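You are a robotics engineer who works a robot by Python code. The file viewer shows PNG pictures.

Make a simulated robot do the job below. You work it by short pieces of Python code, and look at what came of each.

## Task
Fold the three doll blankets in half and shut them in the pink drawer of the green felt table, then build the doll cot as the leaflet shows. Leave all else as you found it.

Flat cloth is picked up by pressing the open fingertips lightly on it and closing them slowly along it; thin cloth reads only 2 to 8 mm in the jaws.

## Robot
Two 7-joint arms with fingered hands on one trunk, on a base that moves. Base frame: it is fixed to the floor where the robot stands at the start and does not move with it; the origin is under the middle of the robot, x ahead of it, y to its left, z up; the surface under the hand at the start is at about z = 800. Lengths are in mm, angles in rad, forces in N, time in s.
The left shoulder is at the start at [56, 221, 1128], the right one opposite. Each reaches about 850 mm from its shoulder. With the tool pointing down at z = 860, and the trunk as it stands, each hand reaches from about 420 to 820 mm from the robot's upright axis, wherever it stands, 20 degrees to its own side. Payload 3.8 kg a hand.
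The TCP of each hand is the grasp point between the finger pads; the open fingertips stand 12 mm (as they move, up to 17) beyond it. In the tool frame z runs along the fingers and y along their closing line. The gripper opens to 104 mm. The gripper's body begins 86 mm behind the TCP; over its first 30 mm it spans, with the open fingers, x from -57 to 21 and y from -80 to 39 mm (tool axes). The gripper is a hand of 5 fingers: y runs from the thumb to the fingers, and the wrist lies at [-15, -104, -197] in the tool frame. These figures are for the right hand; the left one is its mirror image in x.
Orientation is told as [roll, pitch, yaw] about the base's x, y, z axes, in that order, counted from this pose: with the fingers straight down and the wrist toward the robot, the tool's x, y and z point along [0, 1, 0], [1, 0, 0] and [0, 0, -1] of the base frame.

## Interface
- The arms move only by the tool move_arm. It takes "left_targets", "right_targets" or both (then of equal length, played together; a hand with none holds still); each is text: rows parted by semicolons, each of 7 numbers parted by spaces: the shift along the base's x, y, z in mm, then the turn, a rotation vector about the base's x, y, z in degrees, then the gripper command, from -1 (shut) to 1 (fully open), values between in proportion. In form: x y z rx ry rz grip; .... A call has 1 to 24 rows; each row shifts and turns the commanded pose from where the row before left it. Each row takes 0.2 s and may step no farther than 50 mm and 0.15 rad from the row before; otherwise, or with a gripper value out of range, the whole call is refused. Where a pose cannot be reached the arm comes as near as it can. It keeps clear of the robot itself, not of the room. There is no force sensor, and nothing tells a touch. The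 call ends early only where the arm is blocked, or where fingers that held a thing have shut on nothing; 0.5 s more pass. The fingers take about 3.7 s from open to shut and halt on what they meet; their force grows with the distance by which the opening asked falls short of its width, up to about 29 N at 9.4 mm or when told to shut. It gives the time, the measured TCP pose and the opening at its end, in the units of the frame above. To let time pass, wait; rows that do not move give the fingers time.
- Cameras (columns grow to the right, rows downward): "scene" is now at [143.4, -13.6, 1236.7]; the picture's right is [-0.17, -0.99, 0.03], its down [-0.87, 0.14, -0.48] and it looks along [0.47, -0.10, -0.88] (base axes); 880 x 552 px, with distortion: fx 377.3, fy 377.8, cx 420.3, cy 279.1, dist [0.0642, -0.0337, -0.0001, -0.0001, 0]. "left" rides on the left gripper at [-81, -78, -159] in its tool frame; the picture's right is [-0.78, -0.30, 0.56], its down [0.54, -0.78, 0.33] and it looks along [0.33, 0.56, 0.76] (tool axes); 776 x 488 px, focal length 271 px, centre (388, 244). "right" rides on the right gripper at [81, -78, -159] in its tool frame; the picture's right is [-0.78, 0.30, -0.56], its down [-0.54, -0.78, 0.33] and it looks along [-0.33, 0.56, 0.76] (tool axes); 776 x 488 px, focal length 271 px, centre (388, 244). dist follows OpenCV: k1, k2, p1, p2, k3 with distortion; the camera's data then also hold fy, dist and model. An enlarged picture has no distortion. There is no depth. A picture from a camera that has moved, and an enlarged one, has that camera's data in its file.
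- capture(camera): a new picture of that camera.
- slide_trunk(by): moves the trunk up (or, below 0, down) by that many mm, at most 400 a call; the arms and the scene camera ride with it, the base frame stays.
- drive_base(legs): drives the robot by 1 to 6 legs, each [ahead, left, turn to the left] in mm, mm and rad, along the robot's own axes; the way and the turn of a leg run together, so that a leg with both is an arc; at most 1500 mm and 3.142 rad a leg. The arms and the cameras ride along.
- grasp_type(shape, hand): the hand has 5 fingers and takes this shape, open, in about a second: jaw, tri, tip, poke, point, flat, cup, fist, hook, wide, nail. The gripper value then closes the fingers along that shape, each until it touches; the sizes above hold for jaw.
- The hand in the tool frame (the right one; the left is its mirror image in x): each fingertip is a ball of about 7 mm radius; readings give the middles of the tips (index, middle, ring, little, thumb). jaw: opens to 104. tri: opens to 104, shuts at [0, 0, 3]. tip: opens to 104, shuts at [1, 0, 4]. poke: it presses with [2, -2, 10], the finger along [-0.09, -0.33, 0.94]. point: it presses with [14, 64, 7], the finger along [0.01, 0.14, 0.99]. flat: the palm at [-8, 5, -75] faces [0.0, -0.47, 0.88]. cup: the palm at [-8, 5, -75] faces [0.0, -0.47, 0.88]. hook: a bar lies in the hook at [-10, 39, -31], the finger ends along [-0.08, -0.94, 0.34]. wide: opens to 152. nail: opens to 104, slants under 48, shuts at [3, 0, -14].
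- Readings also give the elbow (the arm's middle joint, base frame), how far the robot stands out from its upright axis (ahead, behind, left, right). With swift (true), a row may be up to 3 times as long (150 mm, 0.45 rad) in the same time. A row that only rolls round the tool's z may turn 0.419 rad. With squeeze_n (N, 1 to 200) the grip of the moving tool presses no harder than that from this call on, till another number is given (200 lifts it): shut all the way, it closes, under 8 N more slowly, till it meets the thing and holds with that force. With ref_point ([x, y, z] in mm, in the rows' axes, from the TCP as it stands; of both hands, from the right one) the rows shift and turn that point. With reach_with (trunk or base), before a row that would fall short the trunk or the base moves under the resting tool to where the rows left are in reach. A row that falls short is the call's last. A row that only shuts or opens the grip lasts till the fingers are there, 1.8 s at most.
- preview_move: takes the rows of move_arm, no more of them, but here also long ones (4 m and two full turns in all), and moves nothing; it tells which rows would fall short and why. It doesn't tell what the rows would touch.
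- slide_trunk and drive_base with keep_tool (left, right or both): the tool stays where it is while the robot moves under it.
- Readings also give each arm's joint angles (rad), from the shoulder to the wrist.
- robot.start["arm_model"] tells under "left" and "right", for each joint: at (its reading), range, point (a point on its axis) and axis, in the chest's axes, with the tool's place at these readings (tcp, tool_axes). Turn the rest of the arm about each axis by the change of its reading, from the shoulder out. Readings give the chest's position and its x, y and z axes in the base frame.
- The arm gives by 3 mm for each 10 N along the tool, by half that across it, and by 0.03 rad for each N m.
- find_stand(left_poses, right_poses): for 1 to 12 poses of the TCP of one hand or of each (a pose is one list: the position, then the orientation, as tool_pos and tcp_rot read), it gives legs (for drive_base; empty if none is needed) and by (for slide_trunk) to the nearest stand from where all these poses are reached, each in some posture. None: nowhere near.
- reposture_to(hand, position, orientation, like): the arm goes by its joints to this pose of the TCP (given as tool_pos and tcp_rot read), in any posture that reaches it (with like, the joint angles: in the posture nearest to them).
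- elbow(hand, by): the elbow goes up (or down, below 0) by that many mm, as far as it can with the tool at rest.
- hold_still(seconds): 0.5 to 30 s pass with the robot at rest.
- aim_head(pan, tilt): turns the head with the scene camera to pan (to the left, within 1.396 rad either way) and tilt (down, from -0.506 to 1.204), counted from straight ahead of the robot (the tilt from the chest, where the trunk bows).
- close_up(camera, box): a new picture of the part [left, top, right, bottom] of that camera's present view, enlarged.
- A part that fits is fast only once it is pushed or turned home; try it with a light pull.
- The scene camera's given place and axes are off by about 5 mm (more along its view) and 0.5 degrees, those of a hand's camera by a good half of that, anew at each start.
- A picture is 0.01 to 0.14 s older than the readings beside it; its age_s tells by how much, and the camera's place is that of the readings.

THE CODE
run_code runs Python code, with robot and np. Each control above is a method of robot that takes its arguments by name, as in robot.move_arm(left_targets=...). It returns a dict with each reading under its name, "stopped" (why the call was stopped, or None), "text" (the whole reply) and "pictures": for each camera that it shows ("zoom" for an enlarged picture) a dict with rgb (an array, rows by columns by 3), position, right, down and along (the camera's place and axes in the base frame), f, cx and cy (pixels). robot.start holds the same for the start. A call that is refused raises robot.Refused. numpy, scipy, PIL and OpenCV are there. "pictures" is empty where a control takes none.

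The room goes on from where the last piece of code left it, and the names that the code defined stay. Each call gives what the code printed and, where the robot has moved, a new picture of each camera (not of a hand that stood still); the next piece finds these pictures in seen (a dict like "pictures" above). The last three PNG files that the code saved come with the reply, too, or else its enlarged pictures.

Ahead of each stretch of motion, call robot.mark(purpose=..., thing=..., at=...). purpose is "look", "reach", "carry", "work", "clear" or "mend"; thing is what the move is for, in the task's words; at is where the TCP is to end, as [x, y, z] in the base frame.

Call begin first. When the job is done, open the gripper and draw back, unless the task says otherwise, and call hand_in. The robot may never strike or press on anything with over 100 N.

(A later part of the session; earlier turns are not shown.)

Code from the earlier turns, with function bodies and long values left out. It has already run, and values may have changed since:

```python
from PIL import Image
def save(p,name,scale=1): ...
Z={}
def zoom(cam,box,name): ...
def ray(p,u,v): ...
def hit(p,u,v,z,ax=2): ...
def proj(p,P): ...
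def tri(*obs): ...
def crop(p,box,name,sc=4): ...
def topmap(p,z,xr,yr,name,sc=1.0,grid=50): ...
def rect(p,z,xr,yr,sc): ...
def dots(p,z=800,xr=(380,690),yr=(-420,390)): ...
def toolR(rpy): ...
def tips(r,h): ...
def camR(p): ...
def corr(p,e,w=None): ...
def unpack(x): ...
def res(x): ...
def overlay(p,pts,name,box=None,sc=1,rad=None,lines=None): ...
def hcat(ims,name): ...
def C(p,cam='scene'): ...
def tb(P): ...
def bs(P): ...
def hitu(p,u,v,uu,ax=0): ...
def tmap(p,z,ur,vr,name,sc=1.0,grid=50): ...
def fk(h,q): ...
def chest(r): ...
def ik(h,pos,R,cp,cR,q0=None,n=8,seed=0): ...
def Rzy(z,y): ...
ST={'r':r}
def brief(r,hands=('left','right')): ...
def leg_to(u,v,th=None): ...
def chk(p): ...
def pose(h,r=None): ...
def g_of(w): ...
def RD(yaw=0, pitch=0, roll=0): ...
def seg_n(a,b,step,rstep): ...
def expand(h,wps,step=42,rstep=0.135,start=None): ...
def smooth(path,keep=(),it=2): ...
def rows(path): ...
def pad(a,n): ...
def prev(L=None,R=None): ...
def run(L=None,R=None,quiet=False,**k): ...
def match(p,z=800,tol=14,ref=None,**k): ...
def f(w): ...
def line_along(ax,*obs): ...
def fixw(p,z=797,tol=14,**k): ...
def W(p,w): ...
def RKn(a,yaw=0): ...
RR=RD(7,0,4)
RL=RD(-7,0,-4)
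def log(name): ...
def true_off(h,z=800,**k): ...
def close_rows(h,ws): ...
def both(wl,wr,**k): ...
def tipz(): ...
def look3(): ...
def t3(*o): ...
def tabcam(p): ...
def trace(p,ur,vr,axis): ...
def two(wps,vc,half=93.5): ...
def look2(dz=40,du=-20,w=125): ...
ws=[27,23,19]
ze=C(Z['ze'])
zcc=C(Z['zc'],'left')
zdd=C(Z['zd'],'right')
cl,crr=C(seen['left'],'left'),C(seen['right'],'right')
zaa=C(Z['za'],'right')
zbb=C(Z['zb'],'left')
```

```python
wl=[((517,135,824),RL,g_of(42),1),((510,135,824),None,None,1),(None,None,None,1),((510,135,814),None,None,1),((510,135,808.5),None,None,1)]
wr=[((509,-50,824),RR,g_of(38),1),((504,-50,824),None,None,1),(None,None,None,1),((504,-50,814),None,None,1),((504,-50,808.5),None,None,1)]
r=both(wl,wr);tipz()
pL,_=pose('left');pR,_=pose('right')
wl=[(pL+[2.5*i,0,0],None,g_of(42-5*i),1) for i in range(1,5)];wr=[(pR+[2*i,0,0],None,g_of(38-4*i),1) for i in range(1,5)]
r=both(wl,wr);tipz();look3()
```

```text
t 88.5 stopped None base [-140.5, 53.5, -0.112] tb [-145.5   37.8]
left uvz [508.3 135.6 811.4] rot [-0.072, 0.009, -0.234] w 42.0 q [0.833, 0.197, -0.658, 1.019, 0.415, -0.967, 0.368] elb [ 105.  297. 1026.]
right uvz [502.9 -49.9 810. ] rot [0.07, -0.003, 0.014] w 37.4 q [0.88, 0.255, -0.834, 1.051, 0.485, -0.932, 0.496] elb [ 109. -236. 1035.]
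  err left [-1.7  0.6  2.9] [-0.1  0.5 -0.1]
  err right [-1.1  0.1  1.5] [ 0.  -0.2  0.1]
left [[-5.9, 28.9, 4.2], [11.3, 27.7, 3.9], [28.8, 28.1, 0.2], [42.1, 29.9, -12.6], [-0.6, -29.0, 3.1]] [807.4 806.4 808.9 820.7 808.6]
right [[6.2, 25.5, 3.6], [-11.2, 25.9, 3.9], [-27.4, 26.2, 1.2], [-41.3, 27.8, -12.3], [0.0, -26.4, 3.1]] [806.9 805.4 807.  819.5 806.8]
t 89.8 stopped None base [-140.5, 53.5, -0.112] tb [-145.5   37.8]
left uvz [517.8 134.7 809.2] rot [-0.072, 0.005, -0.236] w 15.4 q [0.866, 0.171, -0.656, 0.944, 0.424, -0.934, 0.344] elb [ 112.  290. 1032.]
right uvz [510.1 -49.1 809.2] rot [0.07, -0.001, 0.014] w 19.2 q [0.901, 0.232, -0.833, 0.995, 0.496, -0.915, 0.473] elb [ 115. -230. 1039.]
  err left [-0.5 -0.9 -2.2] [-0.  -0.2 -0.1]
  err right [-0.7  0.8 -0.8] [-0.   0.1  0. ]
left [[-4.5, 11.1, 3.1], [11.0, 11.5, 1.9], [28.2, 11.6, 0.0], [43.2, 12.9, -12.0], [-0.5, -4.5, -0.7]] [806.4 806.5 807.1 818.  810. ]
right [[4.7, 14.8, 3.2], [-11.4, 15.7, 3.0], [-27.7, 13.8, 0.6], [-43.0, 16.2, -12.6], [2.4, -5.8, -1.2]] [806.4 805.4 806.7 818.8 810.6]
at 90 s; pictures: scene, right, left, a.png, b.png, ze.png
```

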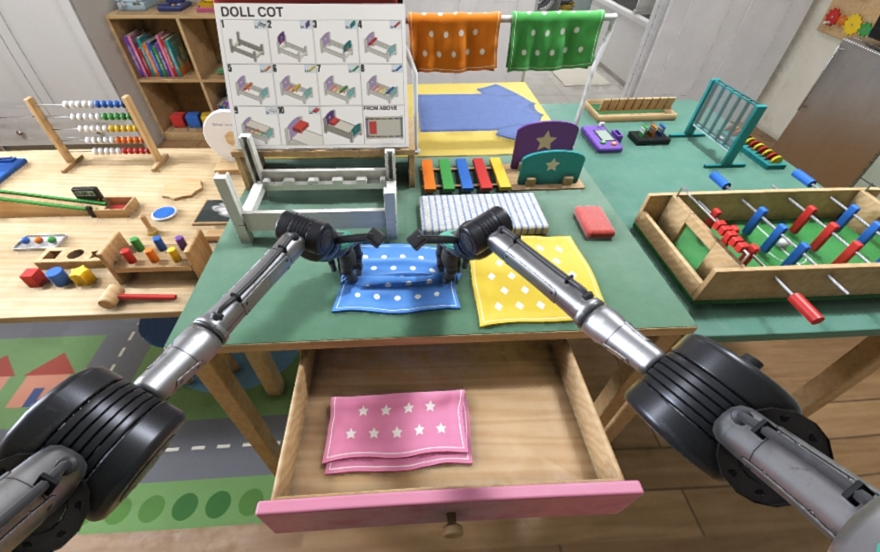

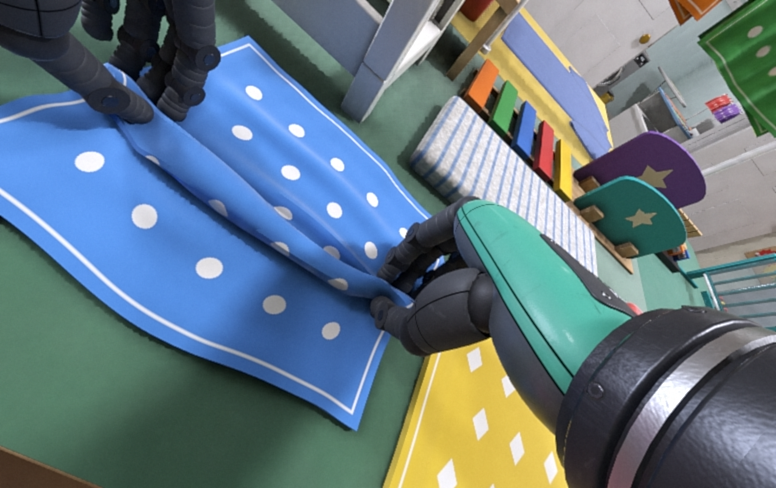

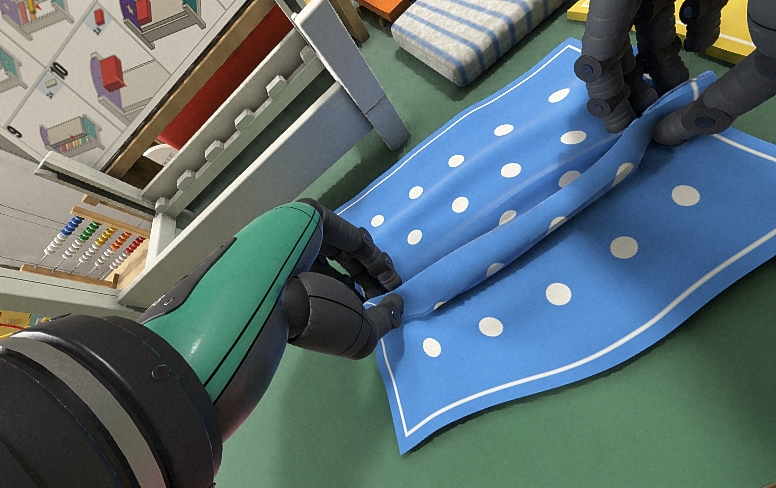

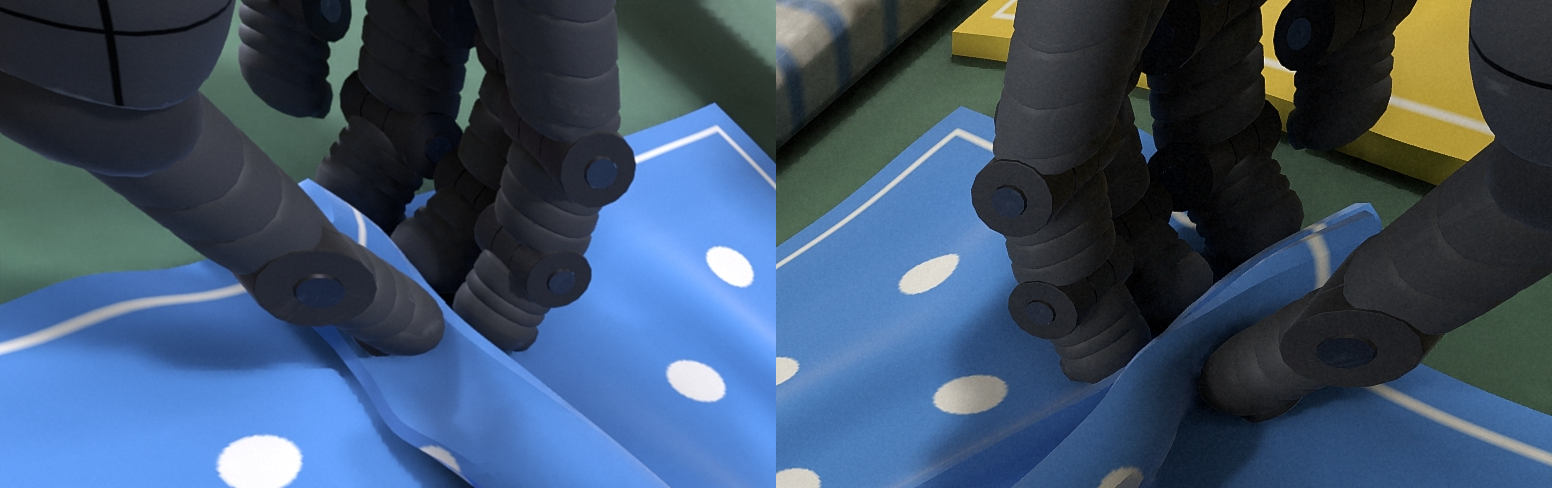

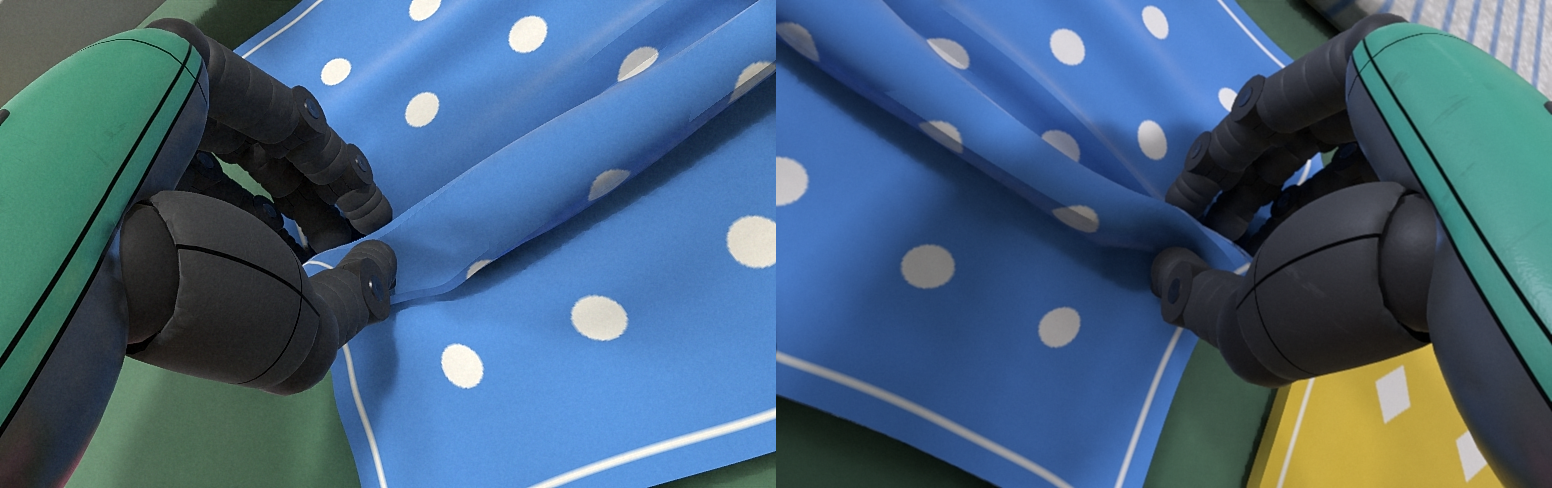

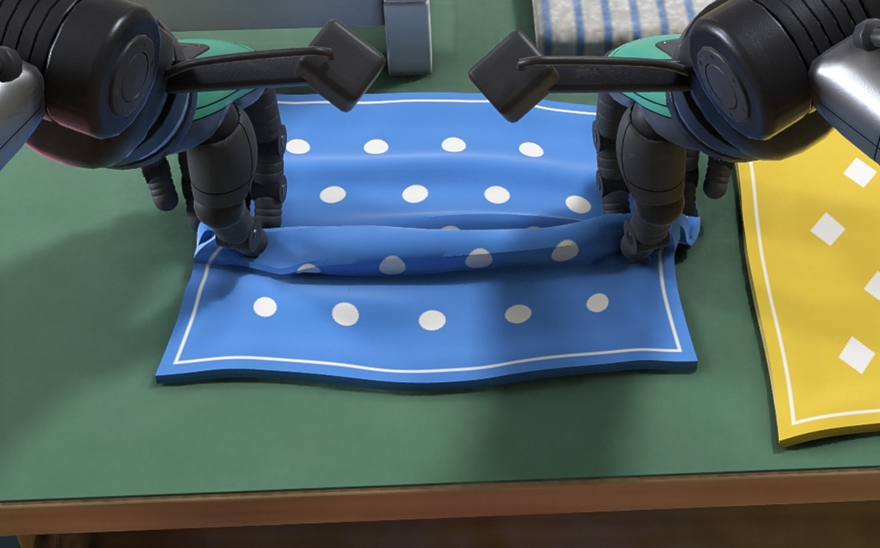

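```python
pL,_=pose('left');pR,_=pose('right')
r=both([(pL+[0,0,3],None,None,1),(None,None,-1,1),(None,None,-1,1)],[(pR+[0,0,3],None,None,1),(None,None,-1,1),(None,None,-1,1)],squeeze_n=7);tipz()
robot.mark(purpose="work",thing="blue blanket",at=bs([510,-50,855]).tolist())
r=both([((516,135,855),None,None,4)],[((509,-50,855),None,None,4)]);tipz();look3()
```

```text
t 91.3 stopped None base [-140.4, 53.5, -0.112] tb [-145.4   37.8]
left uvz [518.9 134.9 810.8] rot [-0.072, 0.007, -0.234] w 10.5 q [0.866, 0.173, -0.656, 0.953, 0.424, -0.941, 0.346] elb [ 112.  291. 1032.]
right uvz [511.  -49.8 810.1] rot [0.069, 0.0, 0.014] w 12.9 q [0.902, 0.234, -0.831, 1.0, 0.497, -0.92, 0.473] elb [ 115. -231. 1039.]
  err left [ 1.1  0.2 -1.4] [0.  0.1 0.1]
  err right [ 0.9 -0.7 -2.1] [-0.1  0.  -0. ]
left [[-5.6, 9.7, 3.2], [11.3, 10.5, 2.9], [28.7, 6.4, 0.5], [42.4, 8.5, -12.5], [-1.5, -7.3, 1.3]] [807.9 807.  808.2 820.2 809.7]
right [[6.0, 13.2, 3.3], [-11.8, 14.1, 4.3], [-28.1, 9.2, -0.5], [-42.9, 11.2, -12.1], [0.7, -9.8, 2.8]] [807.2 805.  808.7 819.2 807.4]
t 92.6 stopped None base [-140.5, 53.5, -0.112] tb [-145.5   37.8]
left uvz [515.5 135.3 852.3] rot [-0.072, 0.009, -0.232] w 9.8 q [0.881, 0.222, -0.663, 1.087, 0.447, -1.059, 0.386] elb [ 114.  304. 1037.]
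right uvz [508.5 -51.  854. ] rot [0.07, 0.003, 0.012] w 11.2 q [0.92, 0.276, -0.806, 1.131, 0.51, -1.042, 0.492] elb [ 116. -244. 1046.]
  err left [-0.5  0.3 -2.7] [0.  0.1 0.1]
  err right [-0.5 -1.  -1. ] [ 0.   0.2 -0.1]
left [[-4.8, 8.9, 3.7], [11.4, 10.5, 2.9], [27.9, 5.5, 0.4], [42.9, 7.8, -12.4], [-1.5, -7.3, 1.3]] [848.9 848.5 849.8 861.5 851.2]
right [[6.0, 13.2, 3.3], [-10.9, 13.7, 3.2], [-28.1, 9.2, -0.5], [-42.9, 9.5, -12.4], [-0.3, -10.2, 1.5]] [851.1 850.  852.5 863.3 852.5]
at 93 s; pictures: scene, right, left, a.png, b.png, ze.png
```

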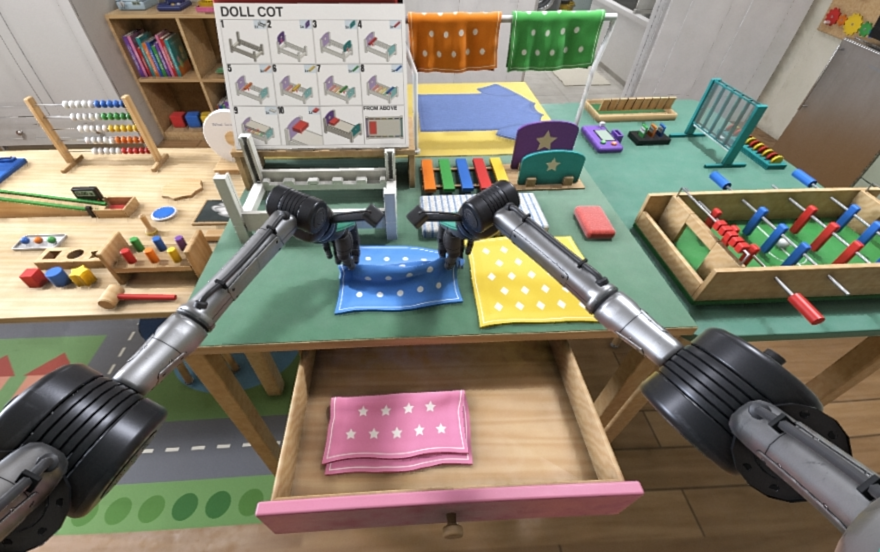

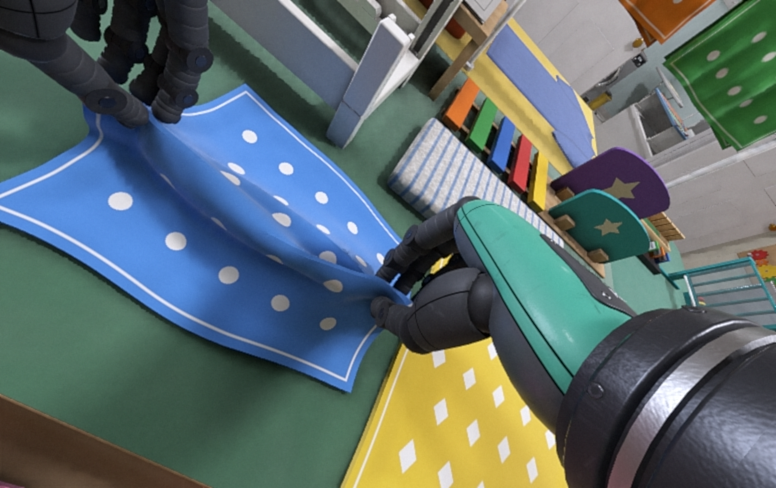

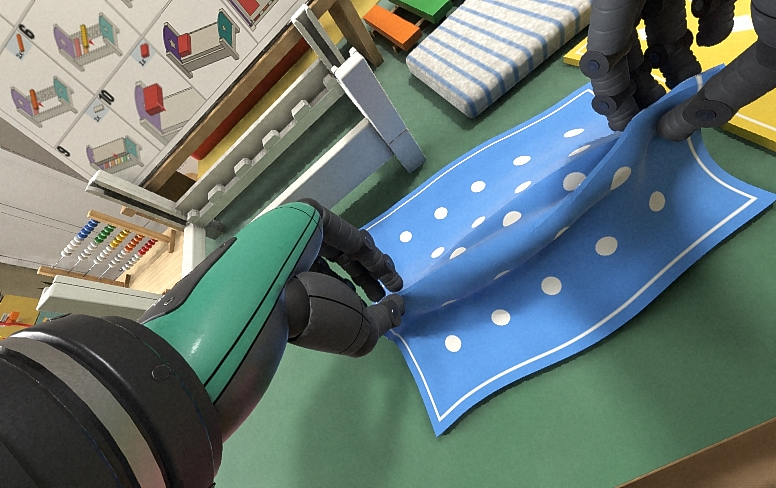

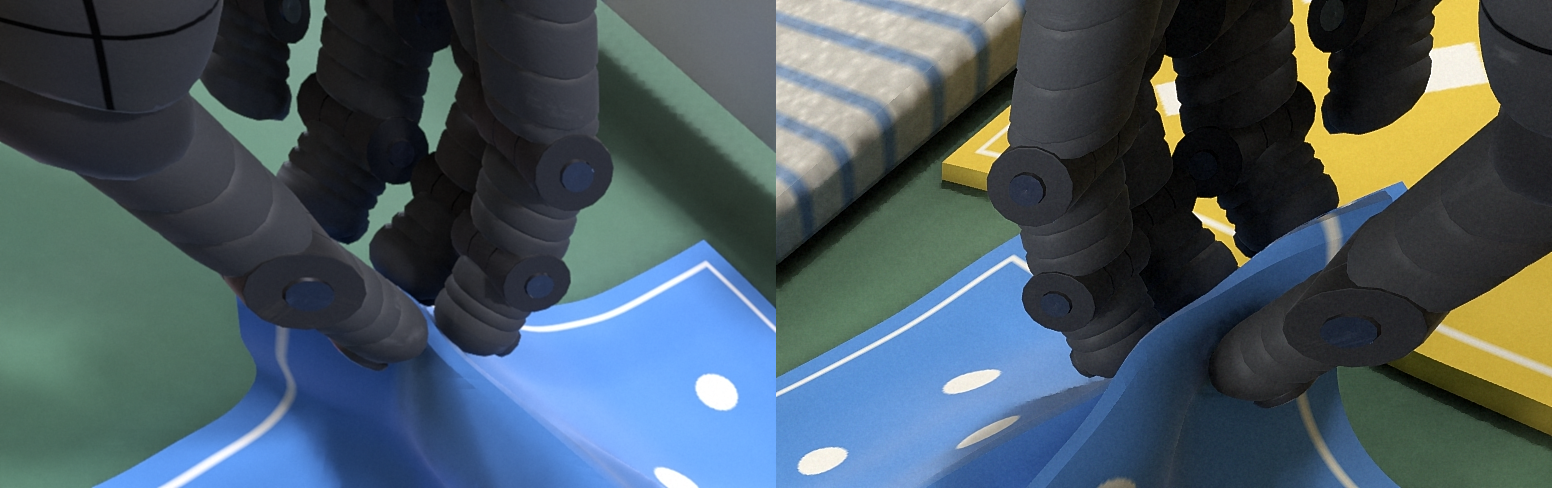

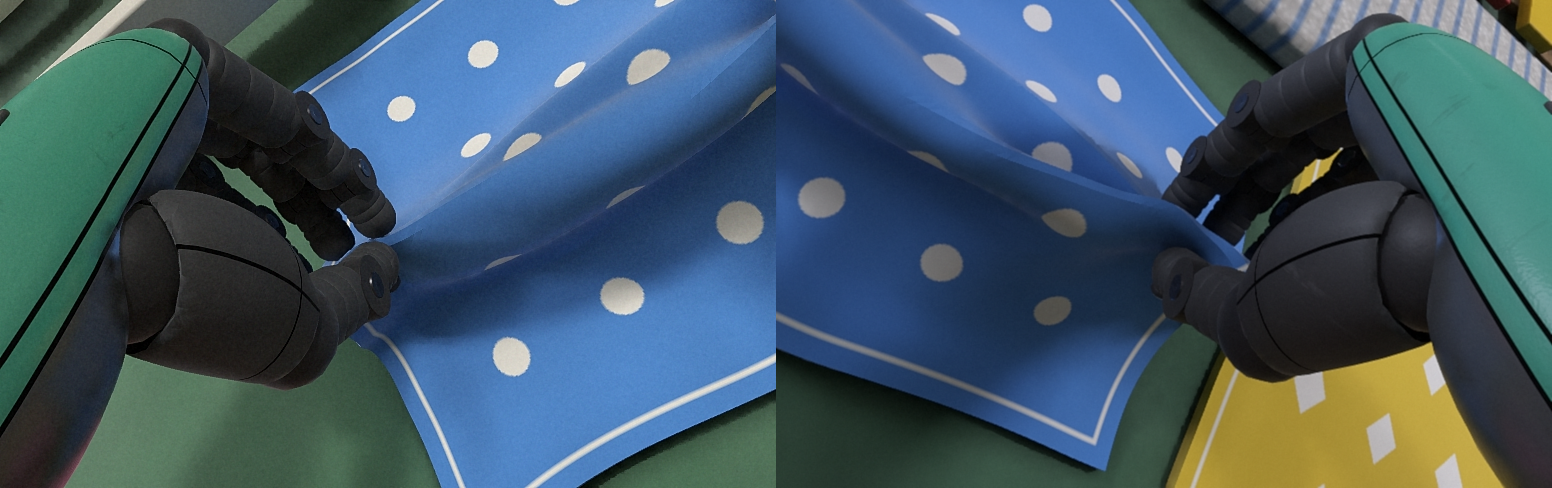

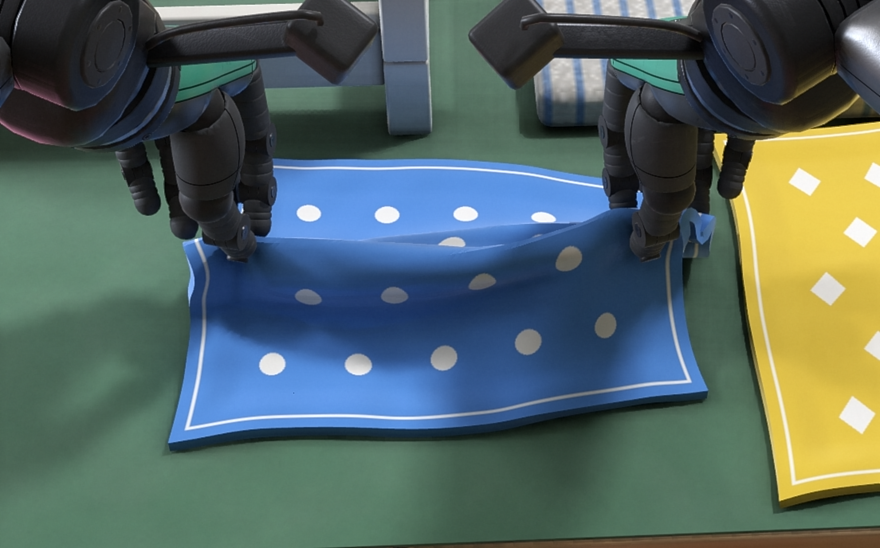

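```python
old=Image.open('zc.png').crop((250,150,560,400));old2=Image.open('za.png').crop((250,200,560,450))
r=both([((514,136,938),None,None,7)],[((511,-51,930),None,None,7)]);tipz();look3()
hcat([old,Image.open('zc.png').crop((250,150,560,400)),old2,Image.open('za.png').crop((250,200,560,450))],'b.png')
```

```text
t 94.6 stopped None base [-140.5, 53.5, -0.112] tb [-145.5   37.8]
left uvz [513.8 136.3 936.9] rot [-0.071, 0.011, -0.23] w 9.8 q [0.955, 0.251, -0.621, 1.236, 0.48, -1.265, 0.398] elb [ 125.  314. 1056.]
right uvz [511.6 -50.1 930. ] rot [0.07, 0.003, 0.012] w 9.1 q [1.002, 0.293, -0.763, 1.232, 0.548, -1.213, 0.489] elb [ 129. -250. 1066.]
  err left [-0.2  0.3 -1.1] [0.1 0.1 0.1]
  err right [0.6 0.9 0. ] [0. 0. 0.]
left [[-4.8, 8.9, 3.7], [11.4, 10.5, 2.9], [27.9, 5.5, 0.4], [42.9, 7.8, -12.4], [-1.5, -7.3, 1.3]] [933.5 933.1 934.5 946.1 935.8]
right [[6.0, 13.2, 3.3], [-10.9, 11.8, 3.9], [-28.1, 6.9, 0.6], [-41.9, 9.3, -12.2], [-0.3, -10.2, 1.5]] [927.1 925.3 927.4 939.2 928.5]
at 96 s; pictures: scene, right, left, a.png, ze.png, b.png
```

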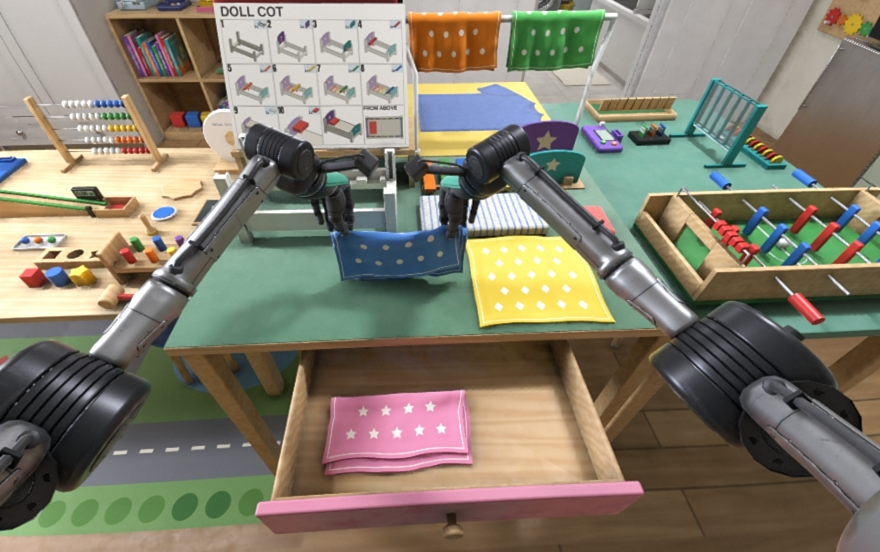

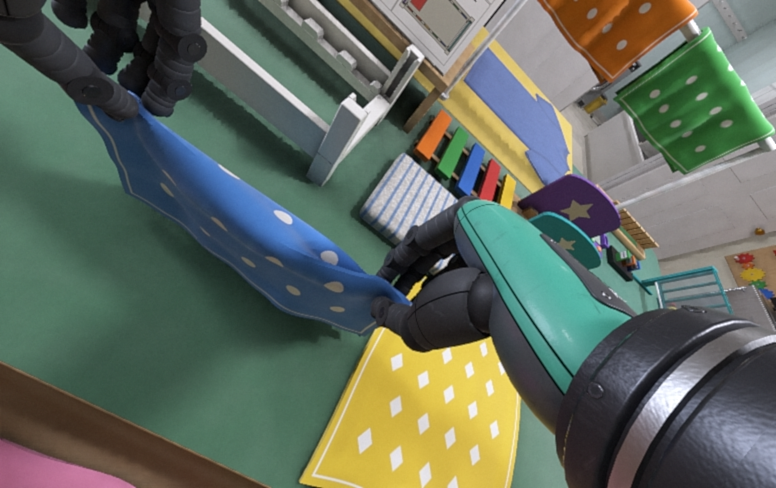

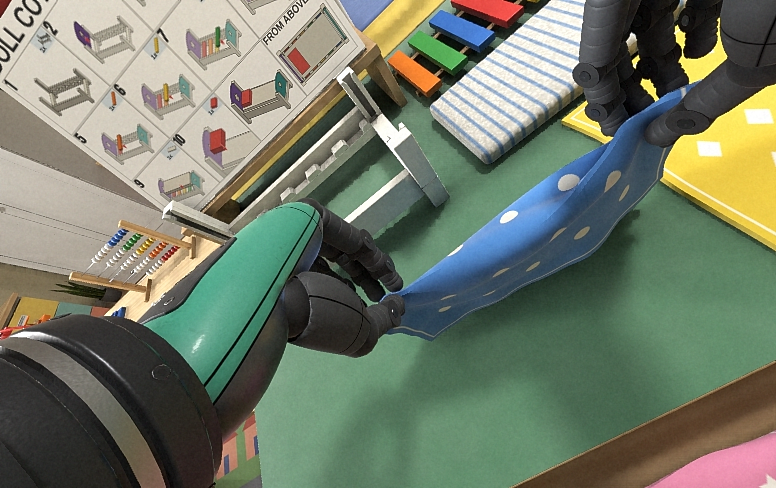

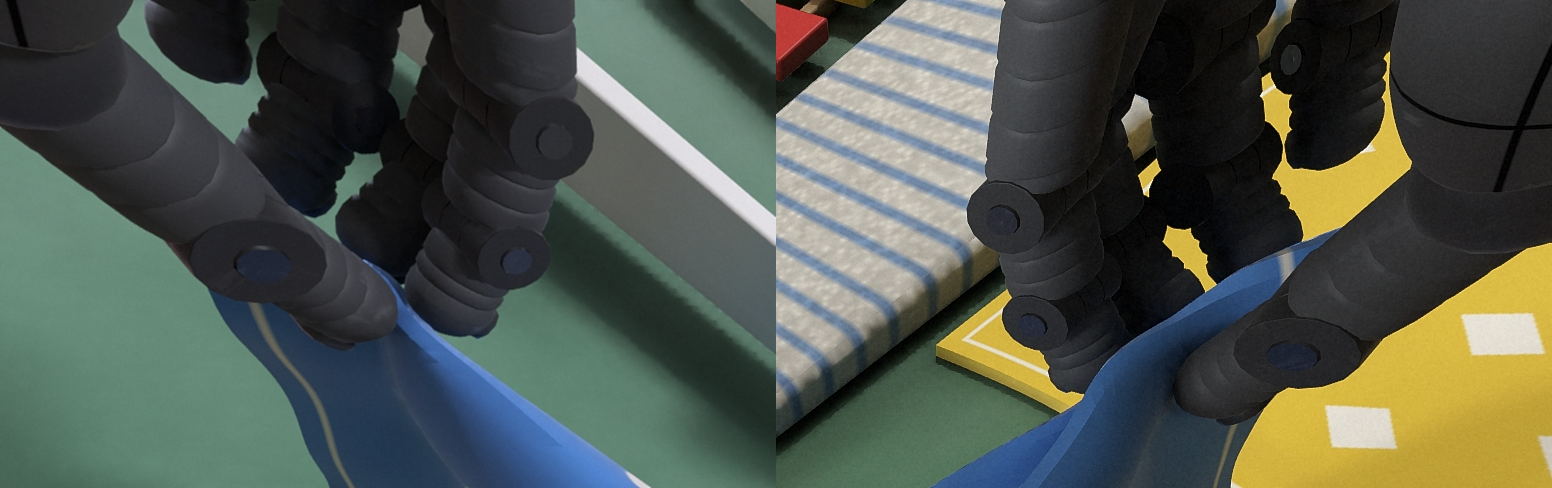

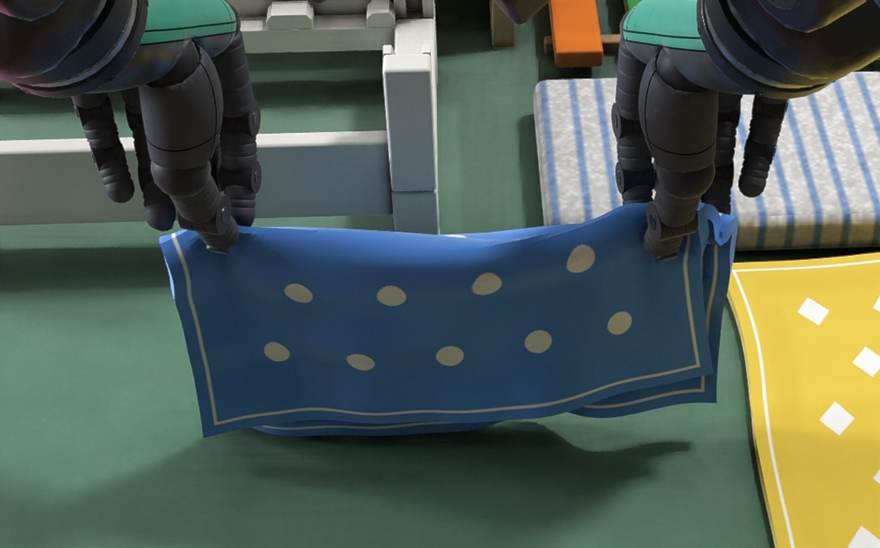

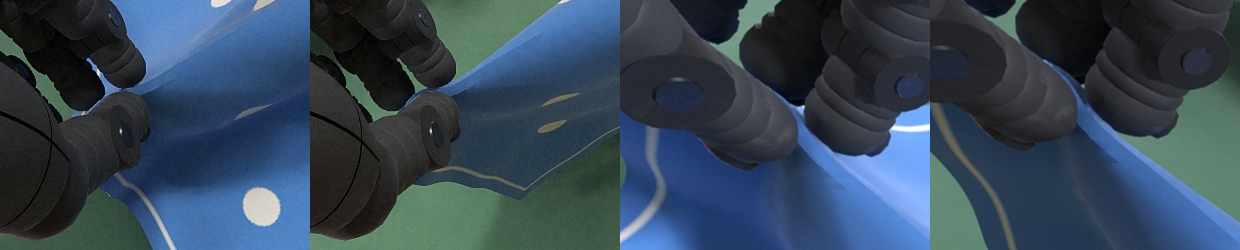

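```python
ze=C(Z['ze']);zcc=C(Z['zc'],'left');zdd=C(Z['zd'],'right');cl,crr=C(seen['left'],'left'),C(seen['right'],'right')
print('near corners',t3((ze,203,437),(cl,431,339),(crr,127,193)),t3((ze,710,374),(crr,362,335),(cl,662,173)))
for uu in(510,520):print(uu,hitu(ze,330,436,uu),hitu(ze,717,402,uu),hitu(ze,610,417,uu))
zoom('scene',[425,205,485,285],'za')
q=np.array(ST['r']['left_joint angles'])
cp,cR=chest(ST['r'])
def two2(wps,vc,dz=0,half=93.5,du=0):
    return [((u+du*(i/ max(1,len(wps)-1)),vc+half,z+dz),None,None,n) for i,(u,z,n) in enumerate(wps)],[((u,vc-half,z),None,None,n) for u,z,n in wps]
wl,wr=two([(340,930,5),(235,870,3),(170,820,2),(165,790,1),(280,710,4)],-98)
_=prev(L=expand('left',wl),R=expand('right',wr))
```

```text
near corners (array([506.3, 159.8, 813.7]), array([0.2, 1.7, 1.8])) (array([507.5, -81.8, 843.7]), array([0.5, 2.3, 2.4]))
510 [510.    100.001 807.789] [510.    -87.681 821.962] [510.    -36.053 814.217]
520 [520.    101.266 797.645] [520.    -89.865 812.079] [520.    -37.288 804.192]
every row is in reach
left fingertips at the last pose, as now bent (base frame): [[285.0, -44.0, 707.0], [290.0, -28.0, 707.0], [290.0, -10.0, 708.0], [296.0, 5.0, 719.0], [271.0, -35.0, 710.0]]
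right fingertips at the last pose, as now bent (base frame): [[270.0, -215.0, 707.0], [269.0, -232.0, 705.0], [265.0, -249.0, 707.0], [267.0, -265.0, 719.0], [247.0, -221.0, 708.0]]
at 96 s; pictures: scene, za.png
```

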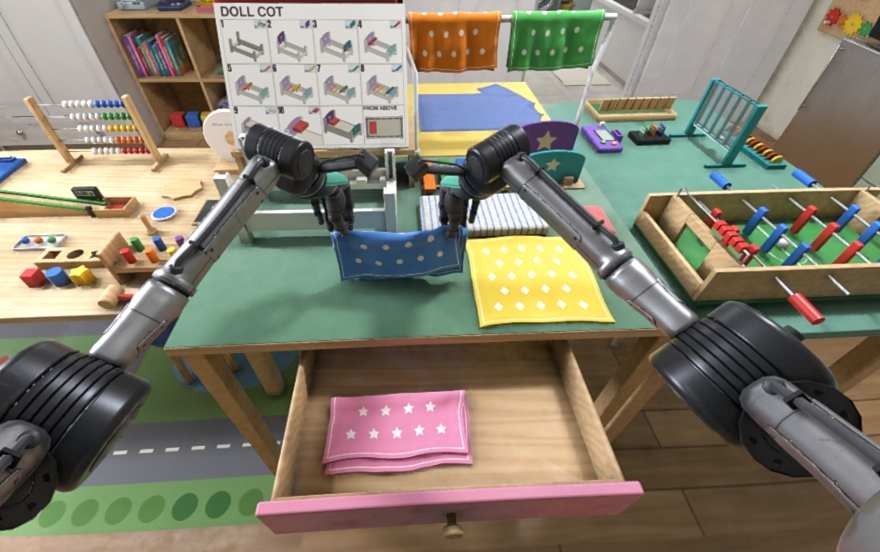

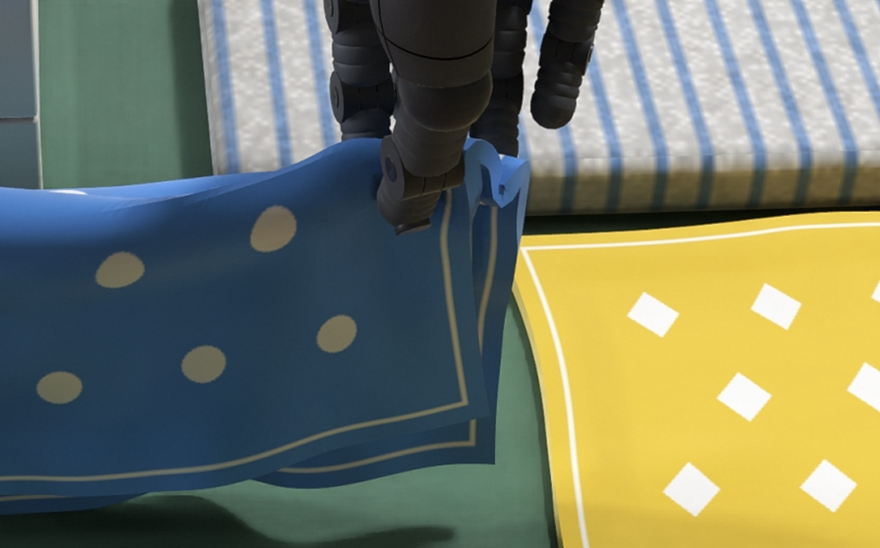

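```python
robot.mark(purpose="carry",thing="blue blanket",at=bs([271,-191,702]).tolist())
W_=[((480,-65,940),1),((335,-160,934),5),((230,-191,890),3),((176,-191,850),2),((167,-191,815),2),((167,-191,789),2),((192,-191,782),2),((222,-191,763),2)]
wr=[(p,None,None,n) for p,n in W_];wl=[(np.array(p)+[2,186,14],None,None,n) for p,n in W_]
pl=smooth(expand('left',wl),it=1);pr=smooth(expand('right',wr),it=1)
r=run(L=pl,R=pr);tipz();ze=look2()
```

```text
t 100.8 stopped None base [-140.4, 53.5, -0.112] tb [-145.4   37.8]
left uvz [224.1  -5.2 777.4] rot [-0.072, 0.007, -0.237] w 9.4 q [0.38, 0.354, -1.121, 1.913, -0.087, -1.34, 1.093] elb [-13. 335. 953.]
right uvz [ 221.4 -190.6  762.9] rot [0.065, 0.007, 0.016] w 9.1 q [-0.066, 1.107, -0.59, 2.133, 0.276, -0.794, 0.946] elb [-108. -437. 1072.]
  err left [ 0.1 -0.2  0.4] [-0.1 -0.2 -0.4]
  err right [-0.6  0.4 -0.1] [-0.3  0.2  0.2]
left [[-4.8, 8.9, 3.7], [11.4, 10.5, 2.9], [27.9, 5.5, 0.4], [42.9, 7.8, -12.4], [-1.5, -7.3, 1.3]] [774.  773.6 775.  786.6 776.3]
right [[5.4, 13.0, 3.6], [-10.9, 11.8, 3.9], [-28.1, 6.9, 0.6], [-41.9, 9.3, -12.2], [-0.3, -10.2, 1.5]] [759.6 758.2 760.4 772.3 761.5]
at 101 s; pictures: scene, right, left, ze.png
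```

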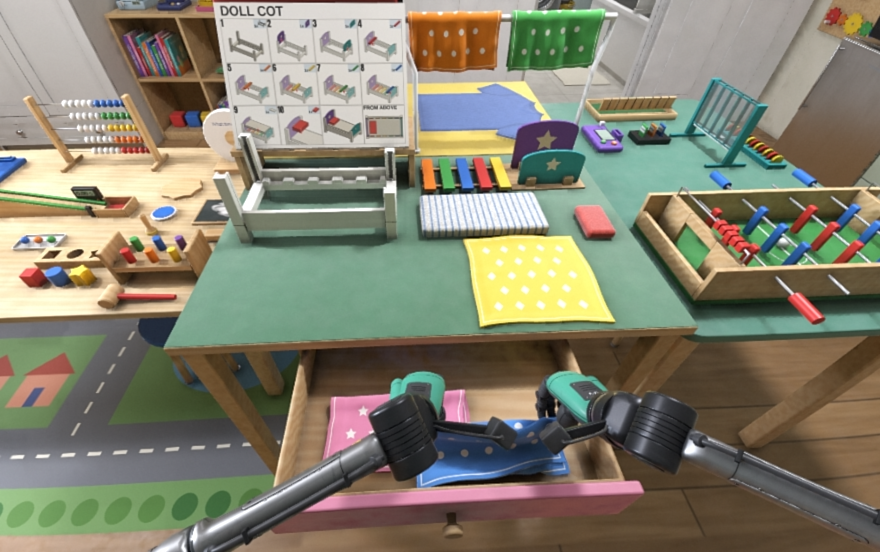

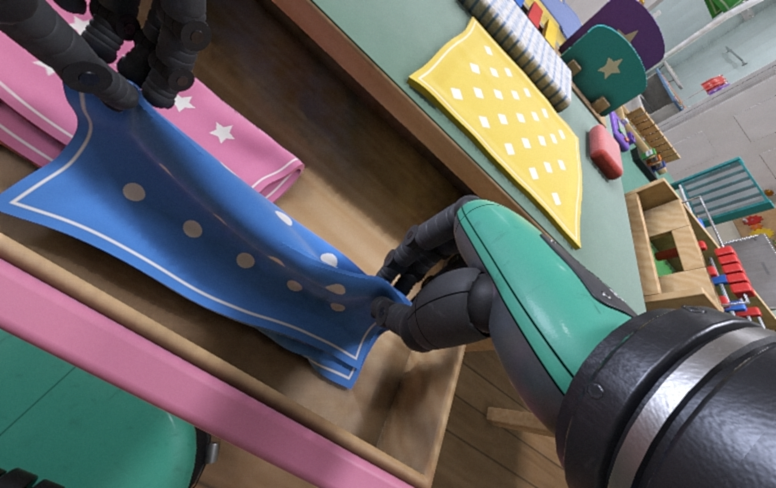

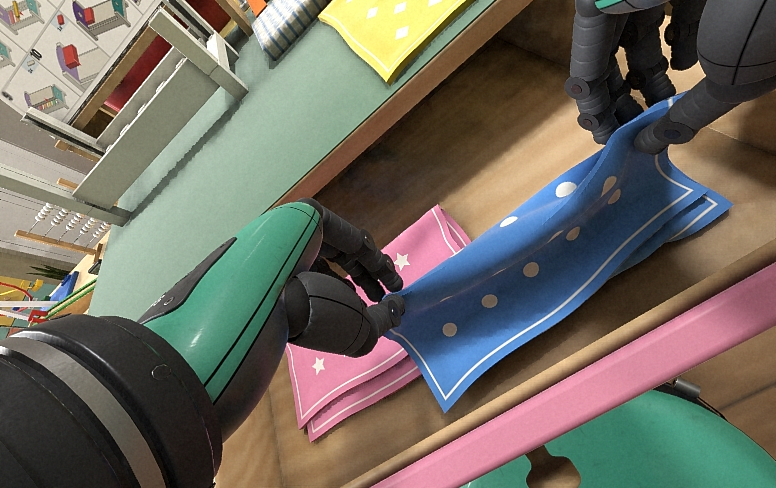

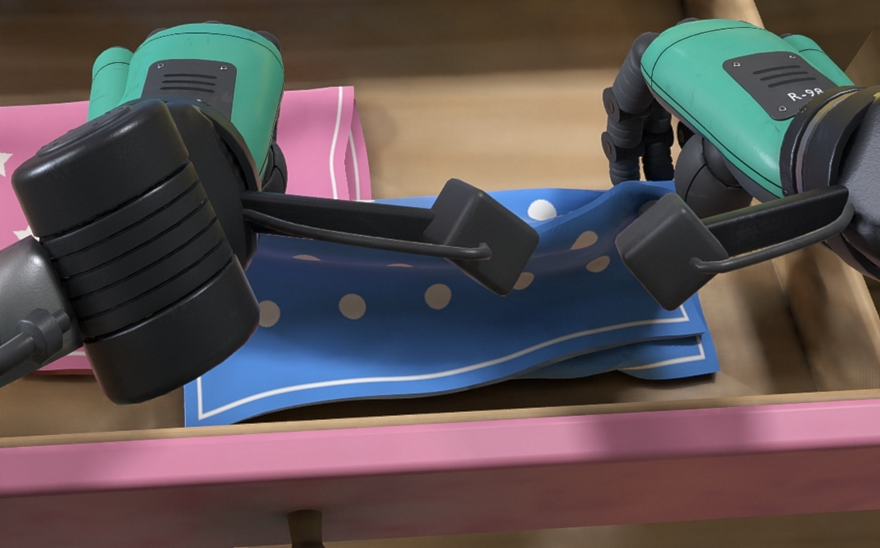

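```python
wr=[((250,-191,738),None,None,2),((268,-191,714),None,None,2),((276,-191,702),None,None,1)]
wl=[((258,-5,750),None,None,2),((281,-5,726),None,None,2),((290,-5,714),None,None,1)]
r=both(wl,wr)
robot.mark(purpose="clear",thing="blue blanket",at=bs([285,-191,830]).tolist())
r=both([(None,None,g_of(31),1),((290,-5,755),None,None,2),((295,-10,835),None,None,2)],[(None,None,g_of(36),1),((276,-191,745),None,None,2),((290,-196,835),None,None,2)],squeeze_n=200);ze=look2(150,-30,135)
```

```text
t 102.6 stopped None base [-140.5, 53.5, -0.112] tb [-145.5   37.8]
left uvz [289.9  -5.  713.7] rot [-0.07, 0.011, -0.23] w 9.4 q [0.466, 0.26, -1.1, 1.543, -0.04, -1.094, 1.07] elb [ 12. 308. 957.]
right uvz [ 276.5 -190.6  702.5] rot [0.065, 0.007, 0.018] w 9.1 q [0.122, 0.881, -0.695, 1.792, 0.323, -0.703, 0.759] elb [ -80. -397. 1020.]
  err left [-0.1 -0.  -0.3] [0.1 0.2 0.4]
  err right [0.5 0.4 0.5] [-0.  -0.   0.1]
t 104.7 stopped None base [-140.4, 53.5, -0.112] tb [-145.4   37.8]
left uvz [294.5 -10.2 835.5] rot [-0.07, 0.011, -0.229] w 31.5 q [0.562, 0.274, -1.023, 1.833, 0.086, -1.417, 0.988] elb [ 38. 313. 972.]
right uvz [ 289.6 -196.6  834.2] rot [0.063, 0.005, 0.016] w 37.1 q [0.22, 1.103, -0.588, 2.107, 0.578, -0.942, 0.773] elb [ -67. -437. 1077.]
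  err left [-0.5 -0.2  0.5] [0.  0.  0.1]
  err right [-0.4 -0.6 -0.8] [-0.1 -0.1 -0.1]
at 105 s; pictures: scene, right, left, ze.png
```

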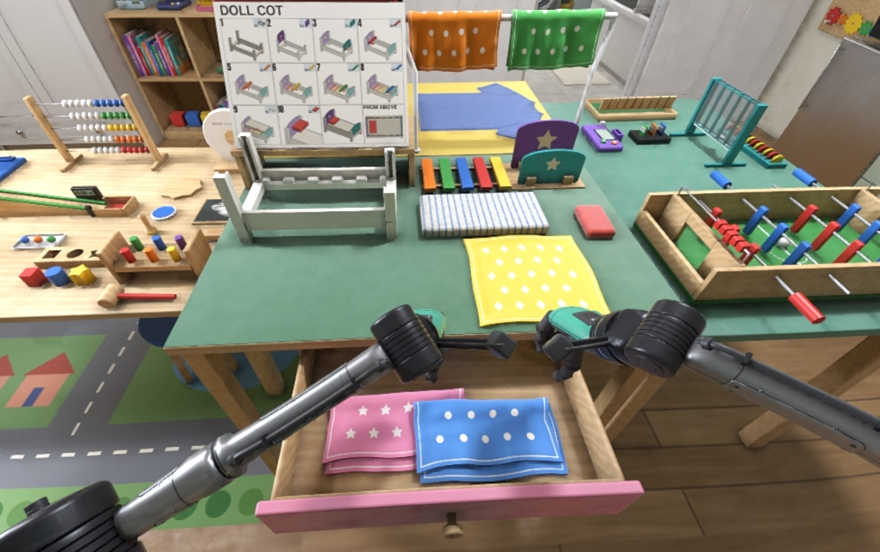

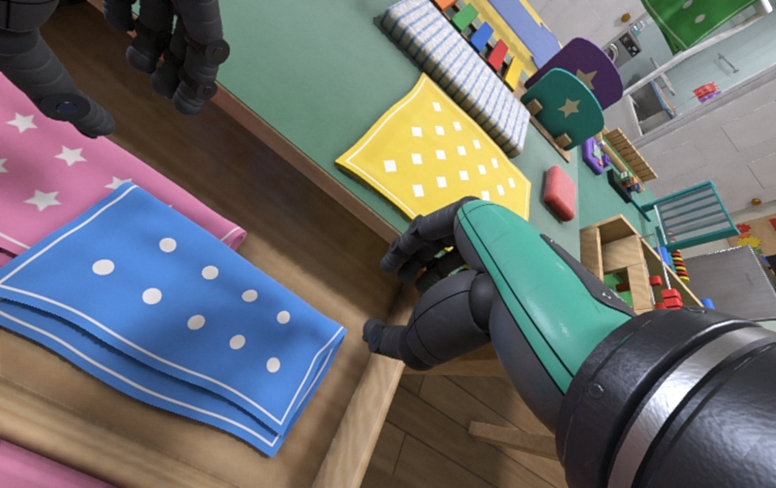

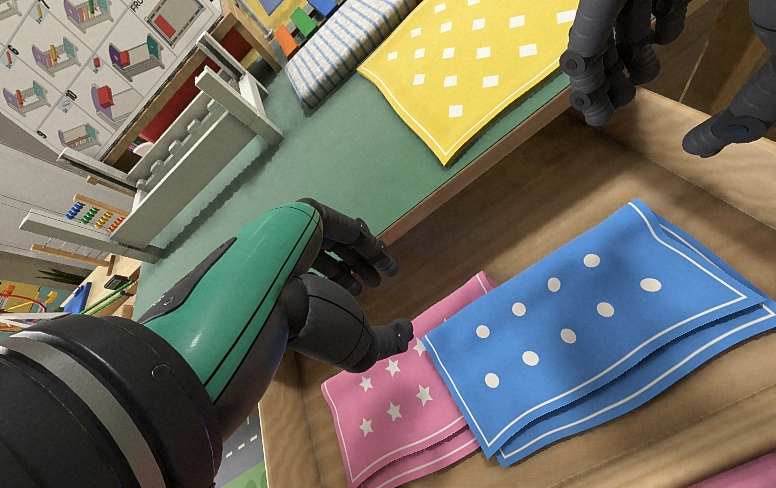

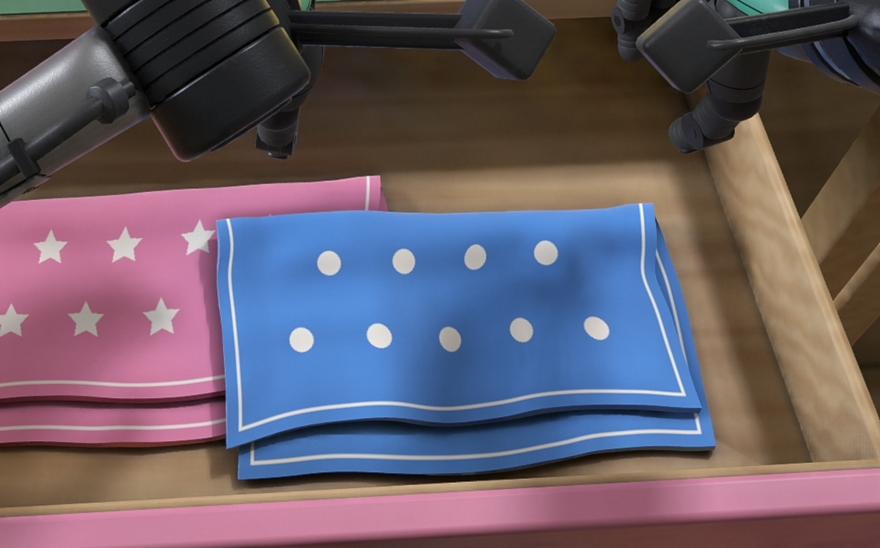

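```python
log('blue laid')
cl,crr=C(seen['left'],'left'),C(seen['right'],'right')
print('top corners',t3((ze,226,444),(cl,487,457)),t3((ze,701,408),(crr,281,434),(cl,763,298)))
print('bottom corners',t3((ze,238,475),(cl,503,466)),t3((ze,714,446),(crr,272,456)))
print('fold',t3((cl,423,337),(crr,129,181),(ze,217,219)),t3((cl,637,199),(crr,343,328),(ze,653,204)))
robot.mark(purpose="reach",thing="yellow blanket",at=bs([515,-325,809]).tolist())
r=robot.drive_base(legs=[leg_to(-140,-160)]);brief(r)
g=g_of(44)
wl=[((400,-175,852),None,g,3),((508,-140,842),RL,None,3),((518,-139,824),None,None,1)]
wr=[((398,-362,852),None,g,3),((505,-326,842),RR,None,3),((515,-325,824),None,None,1)]
pl=expand('left',wl);pr=expand('right',wr)
q=prev(L=pl+expand('left',[((518,-139,808),None,None,1),((515,-139,935),None,None,1)],start=pl[-1][:2])[1:],R=pr+expand('right',[((515,-325,808),None,None,1),((515,-325,935),None,None,1)],start=pr[-1][:2])[1:])
if 'every row is in reach' in q['text']: r=run(L=pl,R=pr)
```

```text
top corners (array([180.1,  23.3, 696.5]), array([1.2, 1.2])) (array([ 186.9, -222.5,  687.9]), array([0.9, 1.9, 1.8]))
bottom corners (array([168.7,  17.6, 685.2]), array([0.9, 0.9])) (array([ 168.6, -224.4,  687.3]), array([0., 0.]))
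fold (array([293.9,  22.2, 709.6]), array([1.8, 1.1, 1.2])) (array([ 293.9, -223.3,  702.1]), array([1.6, 2.7, 2.6]))
t 106.8 stopped None base [-154.3, -141.6, -0.112] tb [-137.9 -157.6]
left uvz [ 300.9 -207.   834.8] rot [-0.07, 0.01, -0.227] w 31.5 q [0.562, 0.274, -1.023, 1.831, 0.086, -1.417, 0.986] elb [ 43. 117. 972.]
right uvz [ 296.1 -393.5  834.3] rot [0.068, 0.005, 0.018] w 37.1 q [0.218, 1.105, -0.586, 2.105, 0.581, -0.939, 0.773] elb [ -60. -633. 1078.]
every row is in reach
left fingertips at the last pose, as now bent (base frame): [[517.0, -205.0, 932.0], [521.0, -188.0, 931.0], [525.0, -172.0, 934.0], [531.0, -157.0, 944.0], [473.0, -188.0, 933.0]]
right fingertips at the last pose, as now bent (base frame): [[501.0, -372.0, 932.0], [501.0, -389.0, 931.0], [502.0, -406.0, 933.0], [505.0, -421.0, 945.0], [450.0, -378.0, 933.0]]
t 108.7 stopped None base [-154.2, -141.2, -0.112] tb [-137.8 -157.2]
left uvz [ 517.9 -137.6  824.8] rot [-0.068, 0.002, -0.234] w 43.4 q [0.953, 0.091, -0.85, 0.923, 0.405, -0.96, 0.557] elb [ 133.   67. 1048.]
right uvz [ 515.1 -323.5  825.1] rot [0.066, 0.005, 0.014] w 43.4 q [0.866, 0.401, -0.761, 1.114, 0.618, -0.951, 0.353] elb [ 106. -475. 1040.]
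  err left [-0.1  1.4  0.8] [ 0.1  0.1 -0.1]
  err right [0.1 1.5 1.1] [-0.3  0.3  0.1]
at 109 s; pictures: scene, right, left
```

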